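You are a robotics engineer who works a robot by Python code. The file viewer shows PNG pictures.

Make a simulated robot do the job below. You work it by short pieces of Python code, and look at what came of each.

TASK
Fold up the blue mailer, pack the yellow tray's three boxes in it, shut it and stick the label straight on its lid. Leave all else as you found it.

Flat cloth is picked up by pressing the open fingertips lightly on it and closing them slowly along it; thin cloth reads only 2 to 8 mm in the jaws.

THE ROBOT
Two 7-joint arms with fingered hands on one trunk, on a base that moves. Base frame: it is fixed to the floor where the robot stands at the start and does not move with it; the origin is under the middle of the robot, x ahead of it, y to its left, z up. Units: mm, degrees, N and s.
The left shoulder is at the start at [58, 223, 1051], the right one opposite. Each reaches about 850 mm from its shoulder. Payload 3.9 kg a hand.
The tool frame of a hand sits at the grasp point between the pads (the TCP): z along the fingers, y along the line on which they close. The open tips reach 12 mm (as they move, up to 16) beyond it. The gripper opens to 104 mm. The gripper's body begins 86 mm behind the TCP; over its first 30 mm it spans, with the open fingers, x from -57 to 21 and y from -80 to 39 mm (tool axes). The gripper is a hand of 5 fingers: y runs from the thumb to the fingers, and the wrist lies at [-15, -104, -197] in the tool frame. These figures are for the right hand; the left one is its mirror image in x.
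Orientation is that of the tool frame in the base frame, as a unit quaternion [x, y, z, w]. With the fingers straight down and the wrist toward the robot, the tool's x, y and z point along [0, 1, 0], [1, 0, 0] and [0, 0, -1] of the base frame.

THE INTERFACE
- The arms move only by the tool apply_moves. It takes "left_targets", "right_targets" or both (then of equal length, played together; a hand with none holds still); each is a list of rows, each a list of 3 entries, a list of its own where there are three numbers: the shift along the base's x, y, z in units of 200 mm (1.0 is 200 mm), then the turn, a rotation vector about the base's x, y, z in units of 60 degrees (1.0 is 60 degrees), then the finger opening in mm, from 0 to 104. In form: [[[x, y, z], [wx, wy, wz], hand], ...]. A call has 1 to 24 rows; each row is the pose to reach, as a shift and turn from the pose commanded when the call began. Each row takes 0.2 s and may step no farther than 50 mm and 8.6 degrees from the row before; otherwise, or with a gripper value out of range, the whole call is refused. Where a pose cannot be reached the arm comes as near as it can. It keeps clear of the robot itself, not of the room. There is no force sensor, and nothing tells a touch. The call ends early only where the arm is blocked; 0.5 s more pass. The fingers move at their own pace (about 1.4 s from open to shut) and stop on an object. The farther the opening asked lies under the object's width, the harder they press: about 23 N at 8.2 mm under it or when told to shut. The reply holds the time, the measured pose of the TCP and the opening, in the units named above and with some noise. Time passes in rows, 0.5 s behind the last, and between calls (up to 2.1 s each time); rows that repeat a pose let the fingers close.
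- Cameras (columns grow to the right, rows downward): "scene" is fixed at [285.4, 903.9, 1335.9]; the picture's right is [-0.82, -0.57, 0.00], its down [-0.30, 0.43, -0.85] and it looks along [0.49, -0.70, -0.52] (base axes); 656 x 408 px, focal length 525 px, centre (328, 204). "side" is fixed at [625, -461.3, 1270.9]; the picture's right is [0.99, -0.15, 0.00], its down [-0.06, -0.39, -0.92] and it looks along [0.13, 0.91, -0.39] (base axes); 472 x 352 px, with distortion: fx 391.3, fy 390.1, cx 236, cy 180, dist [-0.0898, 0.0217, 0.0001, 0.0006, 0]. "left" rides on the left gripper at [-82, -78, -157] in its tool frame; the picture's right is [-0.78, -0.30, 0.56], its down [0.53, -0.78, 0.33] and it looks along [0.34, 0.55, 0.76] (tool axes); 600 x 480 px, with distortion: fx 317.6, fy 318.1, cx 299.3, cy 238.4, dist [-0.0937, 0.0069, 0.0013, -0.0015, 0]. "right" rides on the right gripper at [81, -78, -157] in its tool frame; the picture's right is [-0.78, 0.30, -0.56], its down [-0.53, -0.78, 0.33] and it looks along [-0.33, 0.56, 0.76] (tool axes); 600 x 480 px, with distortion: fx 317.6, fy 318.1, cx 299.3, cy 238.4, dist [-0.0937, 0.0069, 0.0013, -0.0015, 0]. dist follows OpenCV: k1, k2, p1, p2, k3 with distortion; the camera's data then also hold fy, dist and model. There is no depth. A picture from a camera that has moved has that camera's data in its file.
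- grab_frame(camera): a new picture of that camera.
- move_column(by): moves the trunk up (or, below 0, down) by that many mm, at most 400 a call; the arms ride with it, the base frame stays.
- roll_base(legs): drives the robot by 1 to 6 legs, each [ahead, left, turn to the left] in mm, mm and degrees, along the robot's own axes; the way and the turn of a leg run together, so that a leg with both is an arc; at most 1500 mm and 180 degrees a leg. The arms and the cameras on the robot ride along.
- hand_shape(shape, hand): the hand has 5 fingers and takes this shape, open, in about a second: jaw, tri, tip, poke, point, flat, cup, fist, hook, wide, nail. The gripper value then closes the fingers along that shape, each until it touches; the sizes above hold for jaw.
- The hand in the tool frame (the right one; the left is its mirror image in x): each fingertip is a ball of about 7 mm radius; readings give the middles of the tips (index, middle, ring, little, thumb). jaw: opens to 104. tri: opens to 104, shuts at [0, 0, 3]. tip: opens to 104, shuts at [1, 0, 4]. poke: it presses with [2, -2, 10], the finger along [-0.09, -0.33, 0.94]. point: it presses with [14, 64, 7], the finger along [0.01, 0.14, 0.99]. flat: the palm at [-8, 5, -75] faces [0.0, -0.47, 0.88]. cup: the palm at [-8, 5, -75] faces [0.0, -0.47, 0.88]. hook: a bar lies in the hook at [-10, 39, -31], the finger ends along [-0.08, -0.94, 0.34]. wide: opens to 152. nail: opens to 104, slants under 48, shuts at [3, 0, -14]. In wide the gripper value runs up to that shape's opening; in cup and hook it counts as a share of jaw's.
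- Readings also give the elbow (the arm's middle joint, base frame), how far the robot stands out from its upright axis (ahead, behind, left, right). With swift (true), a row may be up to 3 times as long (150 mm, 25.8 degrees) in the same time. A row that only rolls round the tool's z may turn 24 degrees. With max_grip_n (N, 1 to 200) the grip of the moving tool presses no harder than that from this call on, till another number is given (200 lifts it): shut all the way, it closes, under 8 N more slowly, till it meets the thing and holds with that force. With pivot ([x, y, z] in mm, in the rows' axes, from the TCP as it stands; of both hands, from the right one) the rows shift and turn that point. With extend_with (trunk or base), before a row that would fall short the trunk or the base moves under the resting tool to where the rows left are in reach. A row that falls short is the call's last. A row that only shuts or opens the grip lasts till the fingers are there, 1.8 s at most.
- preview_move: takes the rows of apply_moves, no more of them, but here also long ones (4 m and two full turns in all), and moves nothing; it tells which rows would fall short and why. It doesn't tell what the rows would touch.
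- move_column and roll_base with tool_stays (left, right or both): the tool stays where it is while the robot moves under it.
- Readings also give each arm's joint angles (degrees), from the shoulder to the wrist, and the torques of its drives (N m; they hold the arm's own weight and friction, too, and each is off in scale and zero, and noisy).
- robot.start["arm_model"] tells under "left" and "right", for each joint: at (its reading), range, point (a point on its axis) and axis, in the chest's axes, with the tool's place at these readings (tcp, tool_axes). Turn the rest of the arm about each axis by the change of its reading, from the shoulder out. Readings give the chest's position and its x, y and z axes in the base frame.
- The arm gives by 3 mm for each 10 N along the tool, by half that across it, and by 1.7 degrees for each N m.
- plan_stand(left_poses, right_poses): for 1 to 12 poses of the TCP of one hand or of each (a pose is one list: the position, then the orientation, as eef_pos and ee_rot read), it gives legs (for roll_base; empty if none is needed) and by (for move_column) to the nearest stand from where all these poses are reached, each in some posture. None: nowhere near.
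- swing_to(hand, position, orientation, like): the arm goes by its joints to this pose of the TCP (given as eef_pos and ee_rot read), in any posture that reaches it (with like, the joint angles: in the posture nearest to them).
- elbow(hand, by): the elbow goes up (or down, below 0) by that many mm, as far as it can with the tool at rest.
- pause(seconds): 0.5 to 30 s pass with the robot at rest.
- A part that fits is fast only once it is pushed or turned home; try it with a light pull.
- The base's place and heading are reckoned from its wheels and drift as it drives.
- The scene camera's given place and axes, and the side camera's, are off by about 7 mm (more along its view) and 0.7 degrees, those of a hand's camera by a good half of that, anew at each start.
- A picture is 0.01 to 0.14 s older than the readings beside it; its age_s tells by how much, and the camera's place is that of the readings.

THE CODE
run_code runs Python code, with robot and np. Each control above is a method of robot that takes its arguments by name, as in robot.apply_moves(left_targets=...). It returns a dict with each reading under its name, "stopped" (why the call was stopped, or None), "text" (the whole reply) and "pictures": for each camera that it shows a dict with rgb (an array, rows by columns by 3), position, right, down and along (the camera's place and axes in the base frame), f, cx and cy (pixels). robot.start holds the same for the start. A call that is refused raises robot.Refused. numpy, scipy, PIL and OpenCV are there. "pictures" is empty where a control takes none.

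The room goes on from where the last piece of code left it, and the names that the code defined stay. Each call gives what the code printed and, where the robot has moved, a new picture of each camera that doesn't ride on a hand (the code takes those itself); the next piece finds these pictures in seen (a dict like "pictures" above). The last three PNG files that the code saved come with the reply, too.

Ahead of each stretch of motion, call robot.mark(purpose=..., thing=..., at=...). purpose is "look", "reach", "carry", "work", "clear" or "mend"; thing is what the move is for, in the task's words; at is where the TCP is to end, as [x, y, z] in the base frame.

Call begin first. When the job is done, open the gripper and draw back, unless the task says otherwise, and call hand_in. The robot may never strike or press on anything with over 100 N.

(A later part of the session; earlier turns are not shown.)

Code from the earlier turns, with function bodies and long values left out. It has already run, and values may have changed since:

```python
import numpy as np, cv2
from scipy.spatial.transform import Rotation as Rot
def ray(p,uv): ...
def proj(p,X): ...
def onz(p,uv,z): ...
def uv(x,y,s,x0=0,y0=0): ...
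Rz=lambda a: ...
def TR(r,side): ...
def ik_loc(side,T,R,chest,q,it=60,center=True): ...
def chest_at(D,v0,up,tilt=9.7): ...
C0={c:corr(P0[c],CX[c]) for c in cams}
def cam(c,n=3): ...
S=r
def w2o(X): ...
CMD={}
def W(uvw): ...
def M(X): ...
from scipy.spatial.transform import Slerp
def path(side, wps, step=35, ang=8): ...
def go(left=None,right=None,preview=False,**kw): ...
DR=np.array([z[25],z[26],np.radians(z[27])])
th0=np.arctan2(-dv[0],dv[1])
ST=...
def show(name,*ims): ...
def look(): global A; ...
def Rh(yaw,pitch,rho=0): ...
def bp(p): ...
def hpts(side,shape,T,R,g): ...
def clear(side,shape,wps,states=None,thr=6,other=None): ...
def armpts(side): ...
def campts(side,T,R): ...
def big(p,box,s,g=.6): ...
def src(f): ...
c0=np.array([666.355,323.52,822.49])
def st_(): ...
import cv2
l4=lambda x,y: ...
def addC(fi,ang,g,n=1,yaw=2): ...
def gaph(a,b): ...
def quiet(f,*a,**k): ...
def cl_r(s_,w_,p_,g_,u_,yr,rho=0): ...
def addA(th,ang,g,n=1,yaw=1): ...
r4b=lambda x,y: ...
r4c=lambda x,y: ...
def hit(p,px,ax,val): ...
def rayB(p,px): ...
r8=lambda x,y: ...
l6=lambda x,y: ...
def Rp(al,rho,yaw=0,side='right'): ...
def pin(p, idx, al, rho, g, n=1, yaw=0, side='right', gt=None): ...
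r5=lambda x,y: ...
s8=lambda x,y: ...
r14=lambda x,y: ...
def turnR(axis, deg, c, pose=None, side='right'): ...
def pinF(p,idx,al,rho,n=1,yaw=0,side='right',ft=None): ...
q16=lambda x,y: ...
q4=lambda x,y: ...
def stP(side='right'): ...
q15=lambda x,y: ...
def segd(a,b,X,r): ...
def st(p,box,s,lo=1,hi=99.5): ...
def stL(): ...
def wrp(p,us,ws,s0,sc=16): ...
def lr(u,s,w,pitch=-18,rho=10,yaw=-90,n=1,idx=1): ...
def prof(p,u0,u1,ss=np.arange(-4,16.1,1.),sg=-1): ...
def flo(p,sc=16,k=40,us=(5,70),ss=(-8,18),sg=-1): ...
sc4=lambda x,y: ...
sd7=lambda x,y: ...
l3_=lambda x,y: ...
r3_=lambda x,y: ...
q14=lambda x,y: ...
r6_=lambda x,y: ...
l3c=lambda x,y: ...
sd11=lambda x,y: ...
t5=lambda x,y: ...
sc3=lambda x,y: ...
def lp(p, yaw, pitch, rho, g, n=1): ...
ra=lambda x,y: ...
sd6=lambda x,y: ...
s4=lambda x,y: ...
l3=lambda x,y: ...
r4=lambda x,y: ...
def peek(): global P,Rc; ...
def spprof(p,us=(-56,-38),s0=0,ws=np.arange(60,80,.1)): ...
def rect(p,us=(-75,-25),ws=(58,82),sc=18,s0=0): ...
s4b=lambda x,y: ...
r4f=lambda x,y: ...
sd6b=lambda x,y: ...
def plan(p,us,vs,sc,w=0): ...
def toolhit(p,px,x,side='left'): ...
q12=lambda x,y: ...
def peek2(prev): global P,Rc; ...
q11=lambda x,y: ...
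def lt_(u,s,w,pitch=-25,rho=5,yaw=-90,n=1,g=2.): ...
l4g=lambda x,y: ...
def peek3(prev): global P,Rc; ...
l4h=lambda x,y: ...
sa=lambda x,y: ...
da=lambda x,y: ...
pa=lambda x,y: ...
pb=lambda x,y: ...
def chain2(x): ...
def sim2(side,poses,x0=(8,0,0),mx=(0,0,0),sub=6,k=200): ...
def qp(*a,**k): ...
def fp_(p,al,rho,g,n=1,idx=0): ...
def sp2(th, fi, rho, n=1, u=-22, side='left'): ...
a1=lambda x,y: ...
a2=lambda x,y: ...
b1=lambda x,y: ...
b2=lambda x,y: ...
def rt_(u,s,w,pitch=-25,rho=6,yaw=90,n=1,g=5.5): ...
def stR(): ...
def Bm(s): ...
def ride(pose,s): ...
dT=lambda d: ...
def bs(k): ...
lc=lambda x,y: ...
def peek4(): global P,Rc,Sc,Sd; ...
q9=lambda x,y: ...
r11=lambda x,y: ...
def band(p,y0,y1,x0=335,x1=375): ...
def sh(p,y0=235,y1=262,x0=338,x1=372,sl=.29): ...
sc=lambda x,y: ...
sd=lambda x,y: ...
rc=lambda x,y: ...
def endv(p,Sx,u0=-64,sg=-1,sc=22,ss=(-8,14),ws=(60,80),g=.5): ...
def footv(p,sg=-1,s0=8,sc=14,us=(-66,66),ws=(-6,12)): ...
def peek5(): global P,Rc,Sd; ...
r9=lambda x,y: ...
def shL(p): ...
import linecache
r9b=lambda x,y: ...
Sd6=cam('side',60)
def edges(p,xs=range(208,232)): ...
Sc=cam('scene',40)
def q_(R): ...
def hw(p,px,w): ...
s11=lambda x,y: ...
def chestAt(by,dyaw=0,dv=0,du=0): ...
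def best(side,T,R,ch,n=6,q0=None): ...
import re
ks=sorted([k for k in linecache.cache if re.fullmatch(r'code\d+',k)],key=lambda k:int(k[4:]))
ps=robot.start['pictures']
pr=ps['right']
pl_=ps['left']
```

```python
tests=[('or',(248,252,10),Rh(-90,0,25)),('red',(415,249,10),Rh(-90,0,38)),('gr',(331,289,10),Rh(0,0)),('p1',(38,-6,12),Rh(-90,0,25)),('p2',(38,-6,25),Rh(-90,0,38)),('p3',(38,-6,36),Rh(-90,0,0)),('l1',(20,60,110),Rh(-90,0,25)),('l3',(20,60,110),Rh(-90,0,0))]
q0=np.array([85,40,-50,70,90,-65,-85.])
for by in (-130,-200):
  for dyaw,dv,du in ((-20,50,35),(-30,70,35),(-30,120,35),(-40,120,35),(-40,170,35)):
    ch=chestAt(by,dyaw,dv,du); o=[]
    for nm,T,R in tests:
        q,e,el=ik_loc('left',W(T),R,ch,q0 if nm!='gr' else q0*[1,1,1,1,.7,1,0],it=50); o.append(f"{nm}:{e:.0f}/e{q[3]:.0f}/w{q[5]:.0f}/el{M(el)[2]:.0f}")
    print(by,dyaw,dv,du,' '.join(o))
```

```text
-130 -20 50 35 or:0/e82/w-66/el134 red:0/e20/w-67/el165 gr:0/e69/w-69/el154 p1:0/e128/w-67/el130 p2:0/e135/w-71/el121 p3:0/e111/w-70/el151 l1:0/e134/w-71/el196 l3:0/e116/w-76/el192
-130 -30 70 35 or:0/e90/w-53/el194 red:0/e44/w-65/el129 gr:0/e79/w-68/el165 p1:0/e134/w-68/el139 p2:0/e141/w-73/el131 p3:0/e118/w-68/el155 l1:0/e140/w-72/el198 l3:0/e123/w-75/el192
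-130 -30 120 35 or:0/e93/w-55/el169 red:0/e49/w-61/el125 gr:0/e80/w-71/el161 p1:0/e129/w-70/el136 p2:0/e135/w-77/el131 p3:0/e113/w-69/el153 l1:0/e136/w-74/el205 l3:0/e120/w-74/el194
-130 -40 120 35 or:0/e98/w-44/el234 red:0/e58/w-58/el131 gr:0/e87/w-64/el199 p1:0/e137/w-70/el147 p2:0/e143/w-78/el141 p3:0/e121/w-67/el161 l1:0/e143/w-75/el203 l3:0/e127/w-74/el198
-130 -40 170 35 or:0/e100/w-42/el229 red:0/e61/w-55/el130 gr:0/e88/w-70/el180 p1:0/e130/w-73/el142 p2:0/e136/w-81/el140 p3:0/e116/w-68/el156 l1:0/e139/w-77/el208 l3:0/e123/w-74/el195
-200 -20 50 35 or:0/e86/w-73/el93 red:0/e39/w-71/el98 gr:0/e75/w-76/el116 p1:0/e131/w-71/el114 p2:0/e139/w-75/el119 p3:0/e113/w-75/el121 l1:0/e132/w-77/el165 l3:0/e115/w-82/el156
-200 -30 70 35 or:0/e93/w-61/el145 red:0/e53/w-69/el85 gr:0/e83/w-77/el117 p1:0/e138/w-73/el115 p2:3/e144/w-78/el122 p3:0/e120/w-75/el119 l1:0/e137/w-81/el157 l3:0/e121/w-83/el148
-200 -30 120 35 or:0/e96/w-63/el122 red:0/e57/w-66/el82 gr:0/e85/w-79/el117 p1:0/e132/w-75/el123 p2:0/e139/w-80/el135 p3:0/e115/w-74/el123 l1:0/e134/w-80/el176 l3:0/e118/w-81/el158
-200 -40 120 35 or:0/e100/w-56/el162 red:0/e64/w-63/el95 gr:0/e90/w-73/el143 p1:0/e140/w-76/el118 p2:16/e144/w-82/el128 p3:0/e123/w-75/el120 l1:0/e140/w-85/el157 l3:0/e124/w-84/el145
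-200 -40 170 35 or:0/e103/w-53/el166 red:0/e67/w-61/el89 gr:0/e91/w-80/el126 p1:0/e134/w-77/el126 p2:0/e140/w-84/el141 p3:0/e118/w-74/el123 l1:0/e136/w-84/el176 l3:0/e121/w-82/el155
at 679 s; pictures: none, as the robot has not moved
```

```python
for nm,px,w_ in (('cab floor L',(497,229),-822),('cab floor R',(600,254),-822)):
    print(nm,hw(Sc,px,w_).round(0))
X0=hw(Sc,(497,229),-822)
for z in (-100,0,50,100): print(z,proj(Sc,W([X0[0],X0[1],z])[None]))
ST.update(u=29.5,v=-6.3,spL=86,inL=94); yB=ST['yaw']
TL=M(CMD['left'][0]); TRr=M(CMD['right'][0])
Rpark=Rh(10,10,20); Rm=Slerp([0,1],Rot.from_matrix([CMD['right'][1],Rpark]))
Rr=[(TRr+[-2,-22,35],None,None,2),((25,-40,185),Rm(.25).as_matrix(),20.,4),((-60,-220,300),Rpark,40.,8)]
Ro=Rh(-90,0,25)
L=[(TL+[2,0,0],None,50.,3),(TL+[0,0,25],None,70.,2),(TL+[-6,4,85],None,80.,3),((30,190,190),Ro,95.,4),((150,255,245),Ro,104.,4)]
XL,rL=armpts('left'); cL_,crl=campts('left',M(TR(S,'left')[0]),TR(S,'left')[1]); XL=np.vstack([XL,cL_]); rL=np.r_[rL,crl]
print('R'); clear('right','jaw',Rr,None,thr=14,other=(XL,rL))
print('L'); clear('left','jaw',L,None,thr=12)
def both(L,Rr,thr=25):
    pl,pr=path('left',L),path('right',Rr); n=max(len(pl),len(pr)); pl+=[pl[-1]]*(n-len(pl)); pr+=[pr[-1]]*(n-len(pr)); o=[]
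    for a,b in zip(pl,pr):
        X,r1,n1=hpts('left','jaw',M(a[0]),a[1],a[2]); Y,r2,n2=hpts('right','jaw',M(b[0]),b[1],b[2])
        D=np.linalg.norm(X[:,None]-Y,axis=2)-r1[:,None]-r2; i,j=np.unravel_index(D.argmin(),D.shape); o.append((round(float(D[i,j])),str(n1[i]),str(n2[j])))
    print(o)
both(L,Rr); go(left=L,right=Rr,preview=True)
```

```text
cab floor L [  -16. -1446.  -822.]
cab floor R [ -436. -1475.  -822.]
-100 [[529.48  69.48]]
0 [[535.01  42.37]]
50 [[537.89  28.24]]
100 [[540.85  13.71]]
R
0 wp 0 {'outL': (8.1, 'i2'), 'spL': (8.0, 'i2'), 'inL': (13.7, 't2'), 'dustL': (8.9, 'l2')}
1 wp 0 {'dustL': (11.1, 'l2')}
2 wp 1 {'dustL': (13.7, 'l1')}
3 wp 1 {}
4 wp 1 {}
5 wp 1 {}
6 wp 2 {}
7 wp 2 {}
8 wp 2 {}
9 wp 2 {}
10 wp 2 {}
11 wp 2 {}
12 wp 2 {}
13 wp 2 {}
14 wp 2 {}
L
0 wp 0 {'front': (1.7, 'i1'), 'earLF': (5.9, 't2'), 'outL': (3.4, 't2')}
1 wp 0 {'front': (2.3, 'i1'), 'earLF': (10.2, 't2'), 'outL': (7.7, 't2')}
2 wp 0 {'front': (2.9, 'i1')}
3 wp 1 {'front': (5.2, 'i1')}
4 wp 1 {'front': (11.5, 'i1')}
5 wp 2 {}
6 wp 2 {}
7 wp 2 {}
8 wp 3 {}
9 wp 3 {}
10 wp 3 {}
11 wp 3 {}
12 wp 4 {}
13 wp 4 {}
14 wp 4 {}
15 wp 4 {}
[(23, 'palm', 't2'), (22, 'palm', 'i2'), (19, 'palm', 'i2'), (30, 'l1', 'i2'), (48, 'l1', 'i2'), (68, 'l1', 'i2'), (80, 'l1', 'i1'), (95, 'r1', 'i2'), (129, 'r1', 'i1'), (169, 'm1', 'i1'), (211, 'm1', 'i1'), (256, 'm1', 'i2'), (300, 'm1', 'i2'), (347, 'm1', 'i2'), (396, 'm1', 'i2'), (422, 'm1', 'i2')]
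16 rows: every row is in reach
left fingertips at the last pose, as now bent (base frame): [[792.0, 572.0, 1061.0], [807.0, 573.0, 1069.0], [820.0, 574.0, 1079.0], [829.0, 572.0, 1096.0], [795.0, 611.0, 1064.0]]
right fingertips at the last pose, as now bent (base frame): [[634.0, 108.0, 1123.0], [638.0, 93.0, 1117.0], [642.0, 77.0, 1114.0], [647.0, 58.0, 1121.0], [616.0, 98.0, 1118.0]]
at 679 s; pictures: scene, side
```

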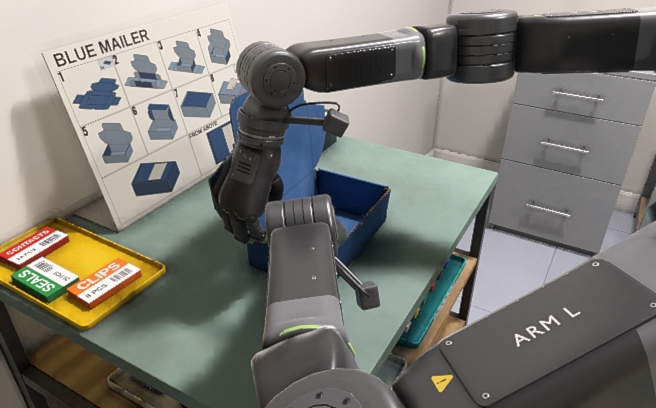

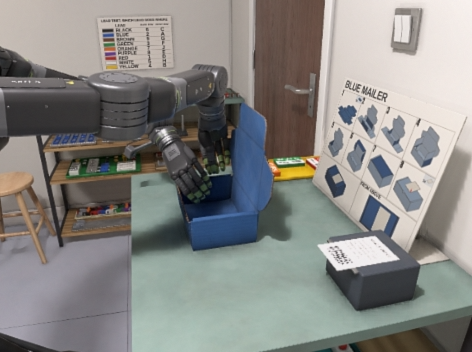

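```python
robot.mark(purpose='clear',thing='blue mailer left side wall',at=[float(x) for x in W(L[2][0])])
go(left=[(TL+[2,0,0],None,45.,2),(TL+[2,0,3],None,70.,2),(TL+[1,0,16],None,72.,2)],right=Rr[:2],max_grip_n=200)
Sd7=cam('side',40); P7=cam('left',10)
show('a.png',st(Sd6,(175,165,245,215),14),st(Sd7,(175,165,245,215),14))
show('b.png',big(P7,(150,150,450,440),4,g=.45))
```

```text
left tcp [ 8.18 91.72 41.31] err [ 0.98 -1.08  0.03] 1.0deg g 72.7 q [ 62.  48. -76. 106.  74. -36. -52.] tq [14.41, 2.75, 7.7, 2.5, 0.3, 1.24, -0.16]
   tips [[2.0, 49.4, 37.4], [16.1, 48.1, 47.1], [28.5, 47.4, 58.2], [33.8, 46.4, 78.6], [13.4, 135.1, 35.5]]
right tcp [ 24.83 -41.18 186.31] err [-0.17 -1.18  1.31] 1.3deg g 19.6 q [ 89.  26. -76.  88.  86. -78.  -9.] tq [17.35, 0.28, 6.65, 1.86, 0.07, 0.57, 0.08]
   tips [[25.8, -24.9, 177.7], [41.2, -30.9, 179.2], [57.3, -34.9, 183.0], [71.5, -35.7, 196.8], [18.3, -58.0, 187.7]]
  >> left joints allow a turn about the tool's z of: [220.0, -130.0]
  >> right joints allow a turn about the tool's z of: [180.0, -80.0]
at 681 s; pictures: scene, side, a.png, b.png
```

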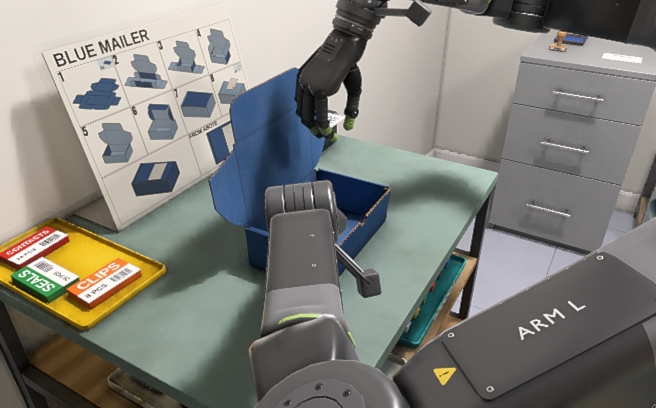

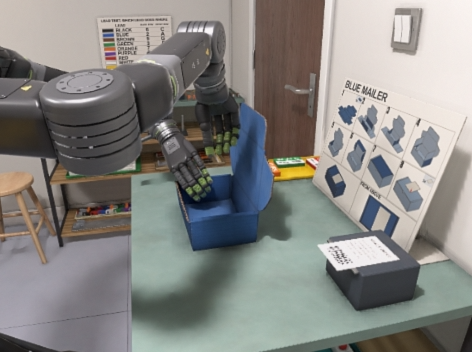

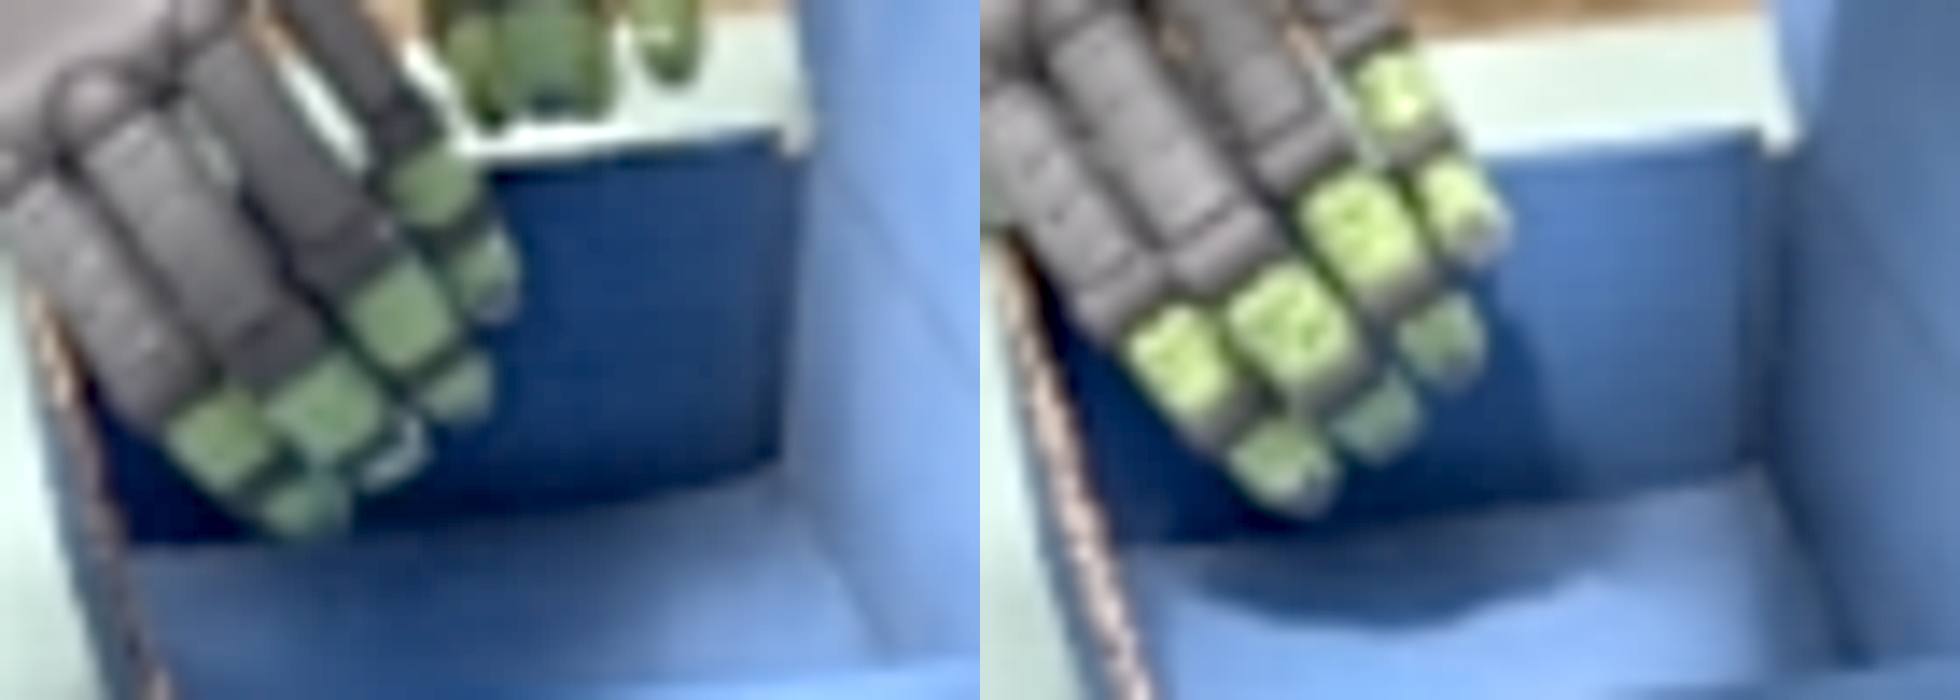

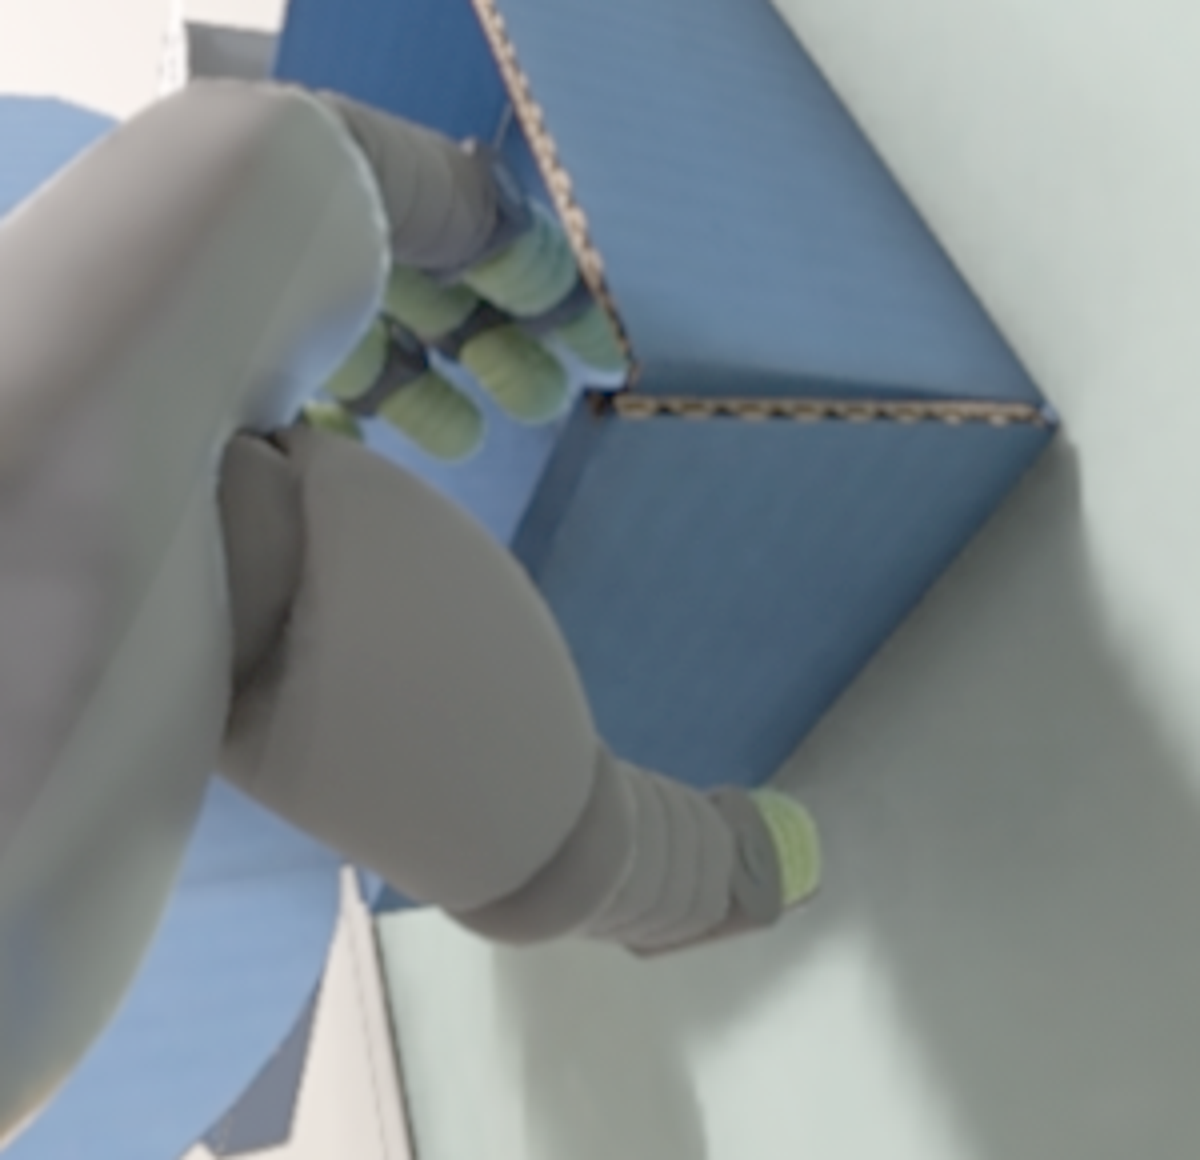

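```python
Rc7=cam('right',30)
show('a.png',big(Rc7,(0,0,600,480),3,g=.5))
def rect(p,f,xs,ys):
    xx,yy=np.meshgrid(xs,ys); Xb=f(xx.ravel(),yy.ravel()); px=proj(p,np.array([W(x) for x in bp(Xb)]) if False else (bp(Xb)@Rz(th0).T+c0))
    return cv2.remap(p['rgb'].astype(np.float32),px[:,0].reshape(xx.shape).astype(np.float32),px[:,1].reshape(xx.shape).astype(np.float32),cv2.INTER_CUBIC)
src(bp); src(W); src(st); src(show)
```

```text
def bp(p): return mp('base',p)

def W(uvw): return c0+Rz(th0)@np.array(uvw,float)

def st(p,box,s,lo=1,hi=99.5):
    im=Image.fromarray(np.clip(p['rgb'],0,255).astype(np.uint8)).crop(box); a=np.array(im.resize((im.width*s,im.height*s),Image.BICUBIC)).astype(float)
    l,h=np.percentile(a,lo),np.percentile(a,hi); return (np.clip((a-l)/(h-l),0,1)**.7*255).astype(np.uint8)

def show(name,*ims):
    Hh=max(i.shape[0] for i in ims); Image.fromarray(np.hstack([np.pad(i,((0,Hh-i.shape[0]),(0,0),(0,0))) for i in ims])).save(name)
at 681 s; pictures: a.png
```

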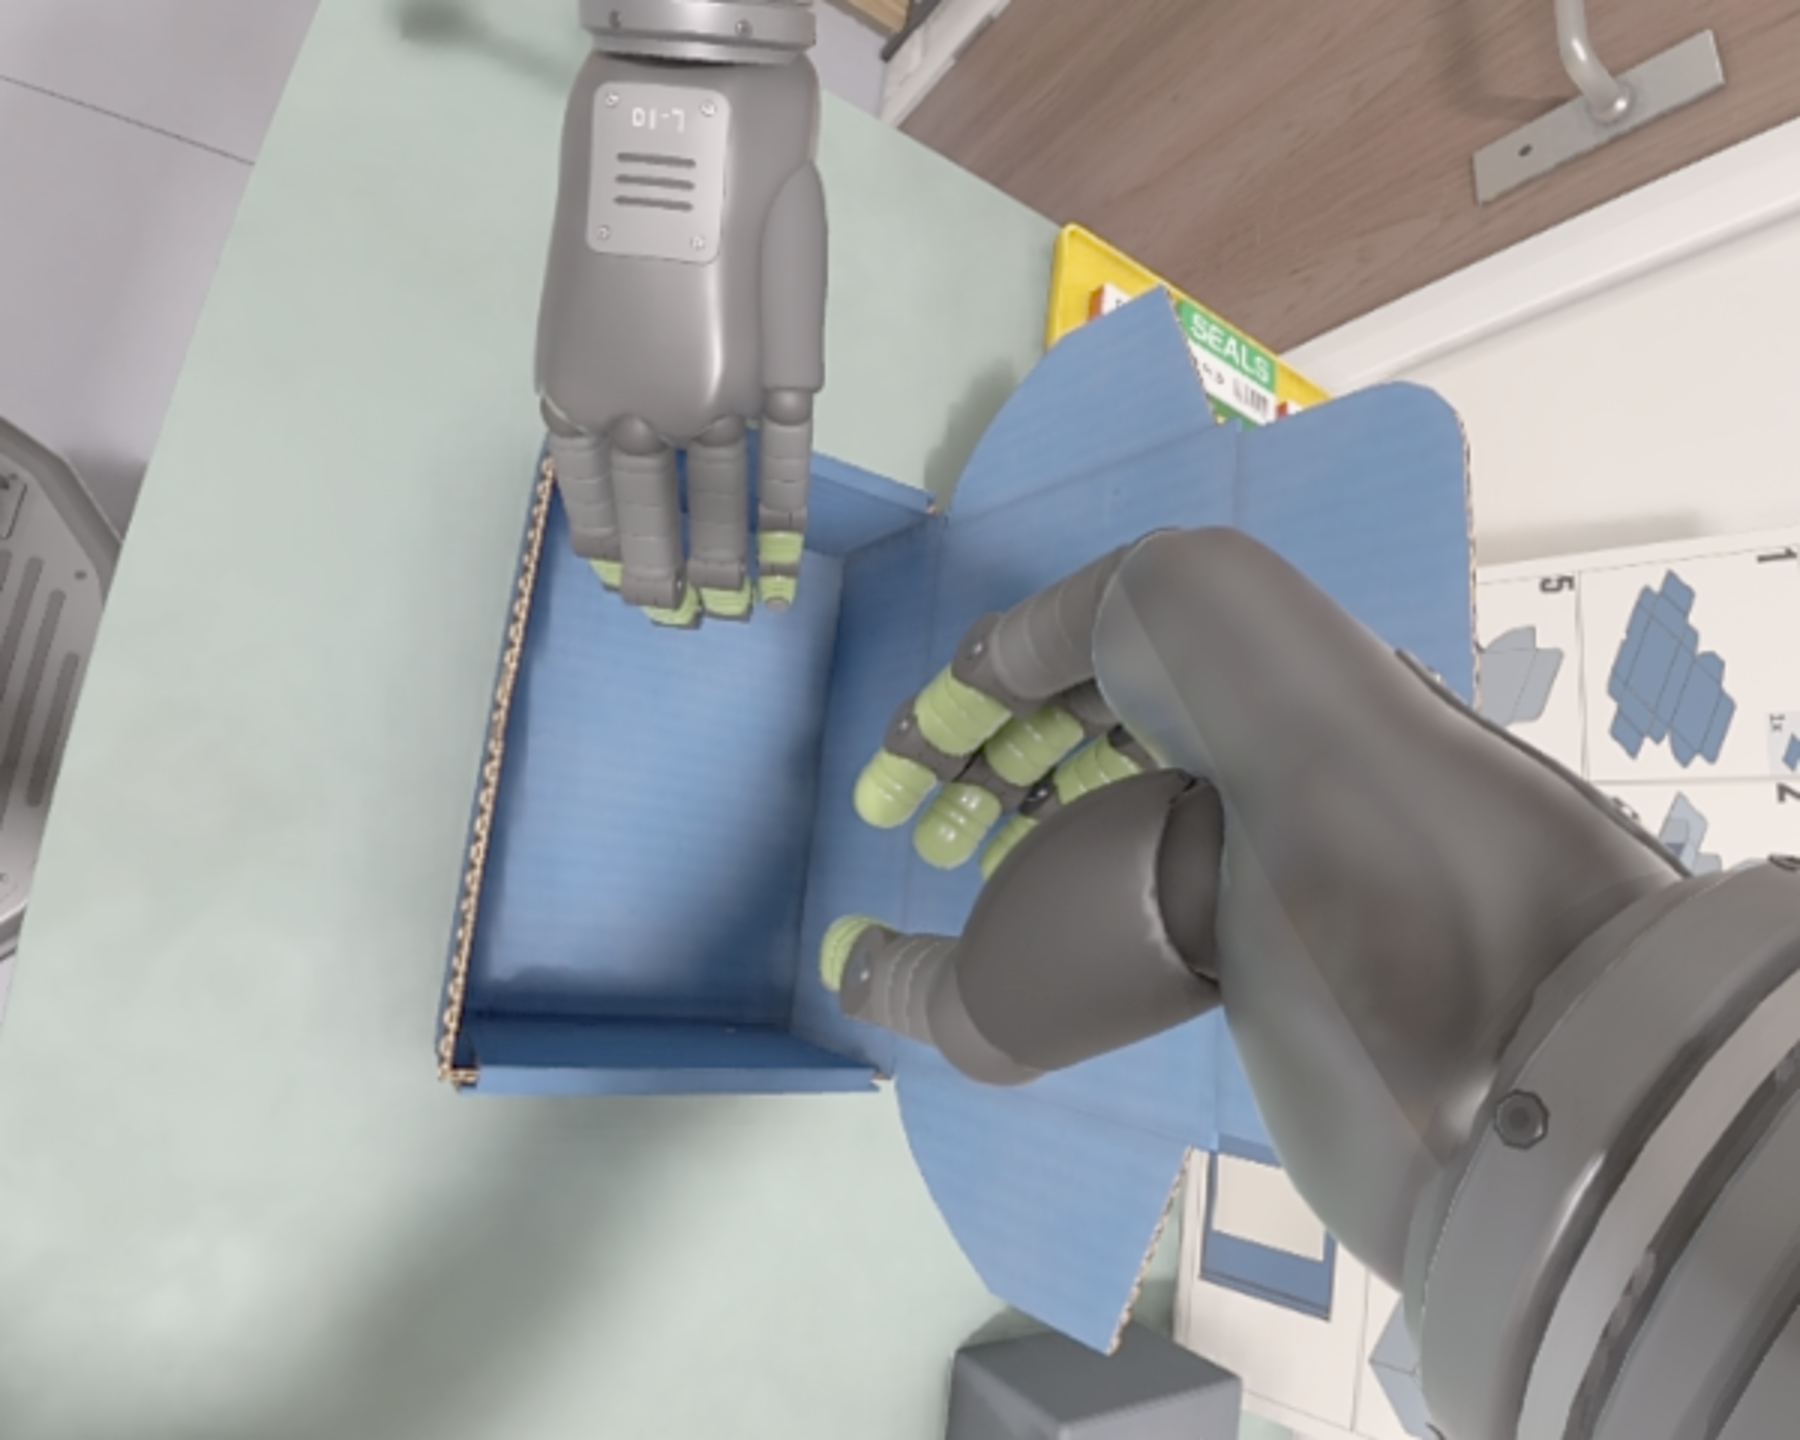

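```python
L=[(TL+[-1,0,45],None,76.,1),(TL+[-6,6,90],None,82.,2),((30,190,190),Ro,95.,4),((150,255,245),Ro,104.,4)]
Rr=[((-60,-220,300),Rpark,40.,8)]
both(L,Rr)
robot.mark(purpose='reach',thing="yellow tray's orange box",at=[float(x) for x in W(L[-1][0])])
go(left=L,right=Rr); look()
```

```text
[(90, 'r1', 'i2'), (103, 'r1', 'i2'), (119, 'r1', 'i2'), (155, 'm1', 'i2'), (195, 'm1', 'i2'), (237, 'm1', 'i2'), (281, 'm1', 'i2'), (325, 'm1', 'i2'), (372, 'm1', 'i2'), (396, 'm1', 'i2'), (422, 'm1', 'i2')]
left tcp [151.71 256.19 242.71] err [ 1.71  1.19 -2.29] 0.9deg g 103.7 q [ 88.  40. -63.  60. 105. -76. -82.] tq [19.94, -0.05, 6.84, 1.62, 0.74, 0.72, -0.14]
   tips [[147.2, 198.4, 238.0], [162.9, 197.5, 244.6], [176.0, 196.5, 254.9], [181.5, 202.4, 276.5], [153.4, 316.7, 240.8]]
right tcp [ -57.41 -220.13  300.91] err [ 2.59 -0.13  0.91] 1.4deg g 39.8 q [ 86.  76. -59. 127.  82. -64.  53.] tq [8.55, 1.79, 5.77, -0.01, -0.47, 0.83, 0.13]
   tips [[-31.1, -210.0, 303.5], [-29.0, -225.5, 298.7], [-26.3, -241.9, 296.0], [-23.5, -260.0, 303.0], [-84.7, -222.3, 292.2]]
  >> left joints allow a turn about the tool's z of: [60.0, -240.0]
  >> right joints allow a turn about the tool's z of: [130.0, -210.0]
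at 684 s; pictures: scene, side, a.png, b.png
```

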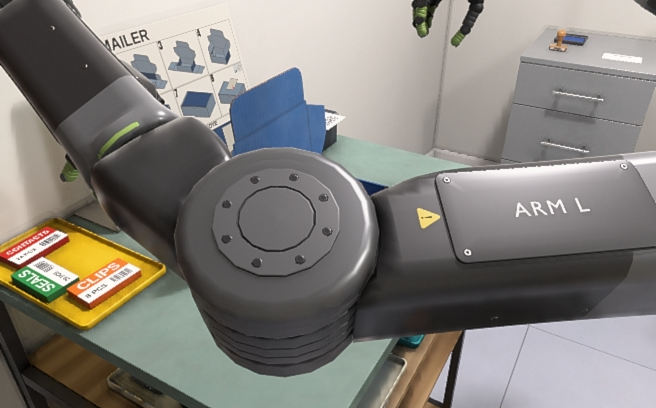

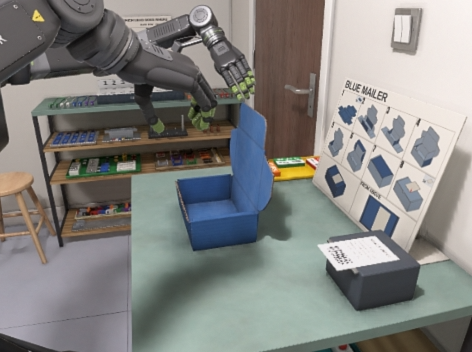

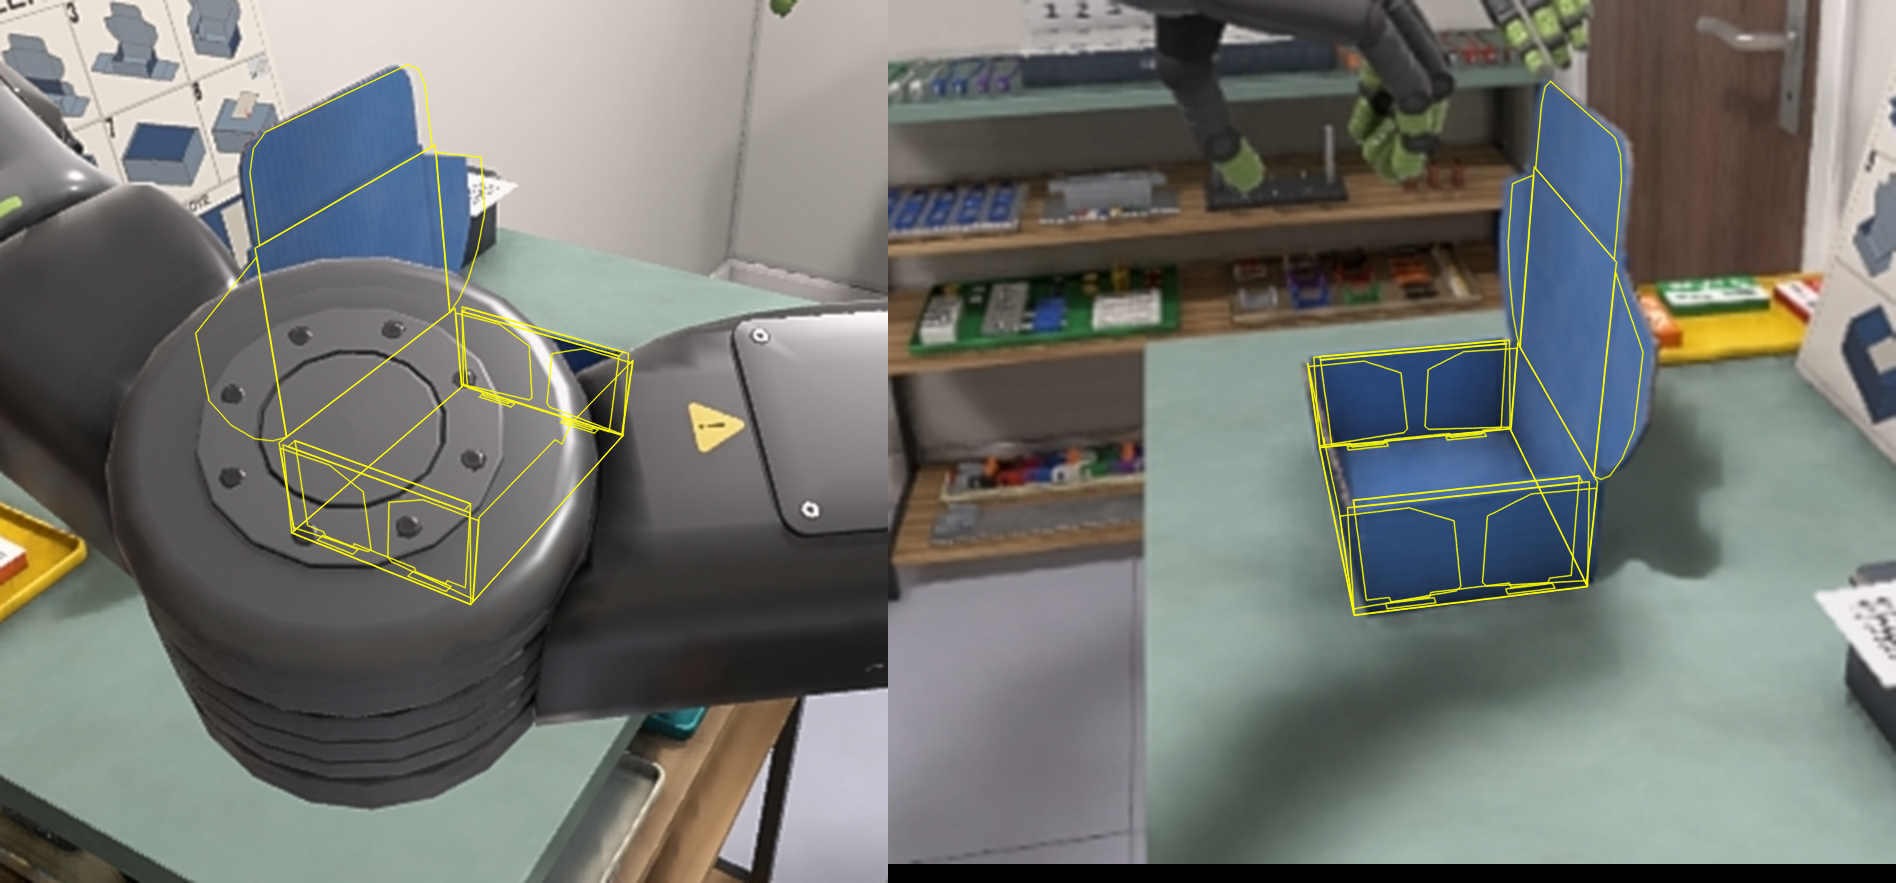

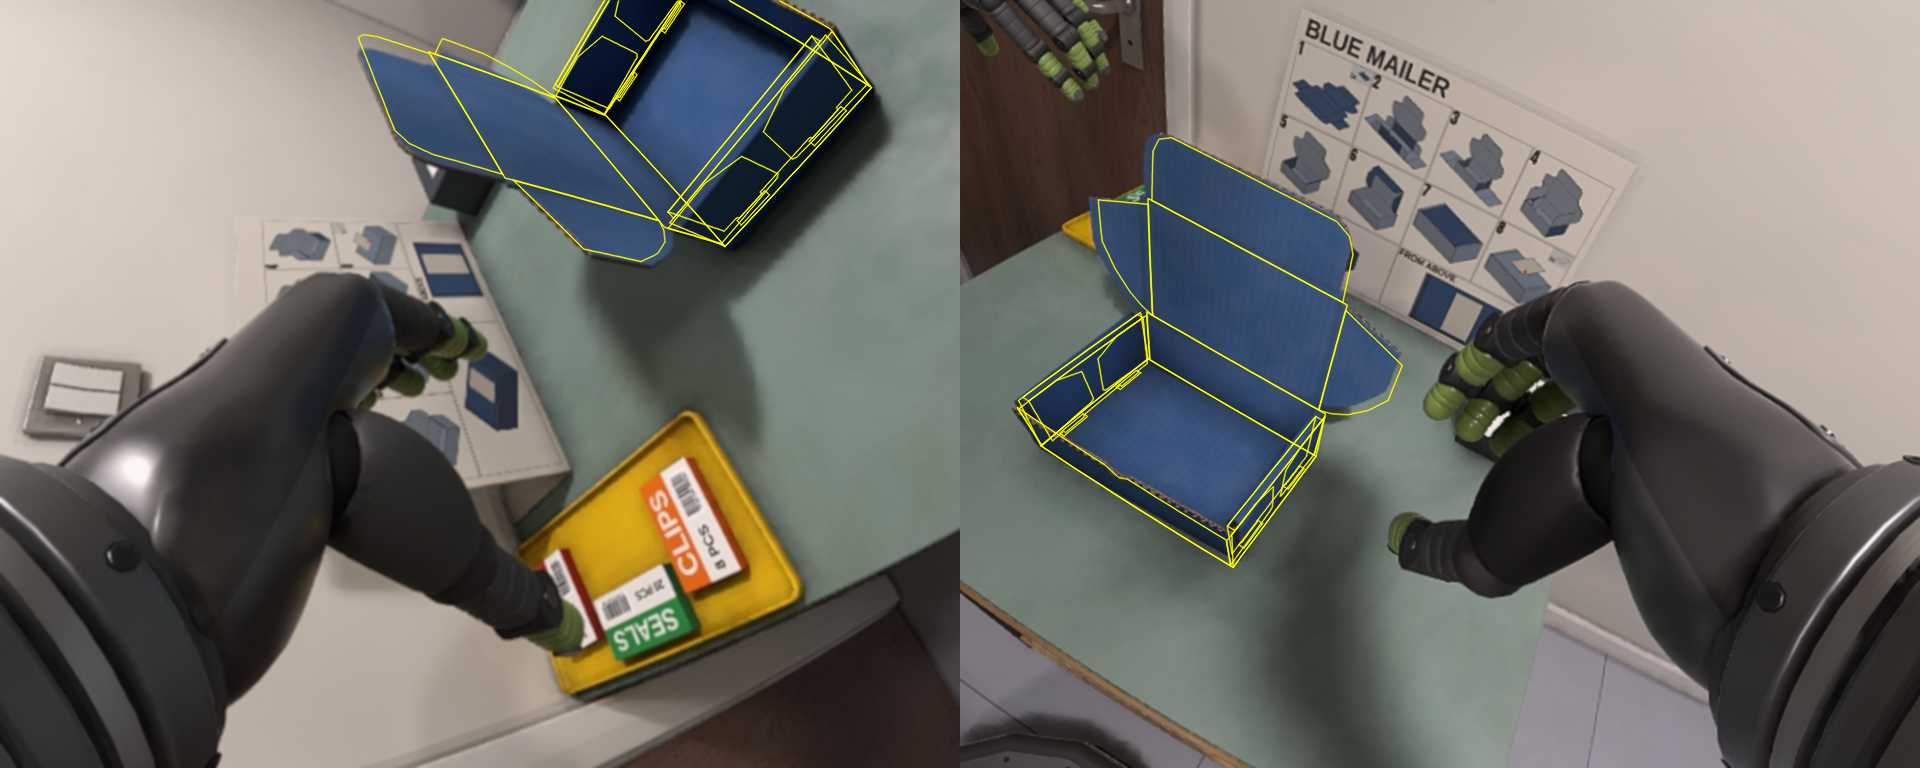

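```python
PL8=cam('left',30); PR8=cam('right',30); Sd8=cam('side',40); Sc8=cam('scene',30)
show('a.png',st(PR8,(25,185,135,290),9),st(PL8,(335,0,445,85),9))
show('b.png',big(PL8,(310,245,515,445),8,g=.7))
show('l.png',st(Sd8,(170,95,285,260),8),big(PR8,(20,70,290,370),4,g=.45))
```

```text
at 684 s; pictures: a.png, b.png, l.png
```

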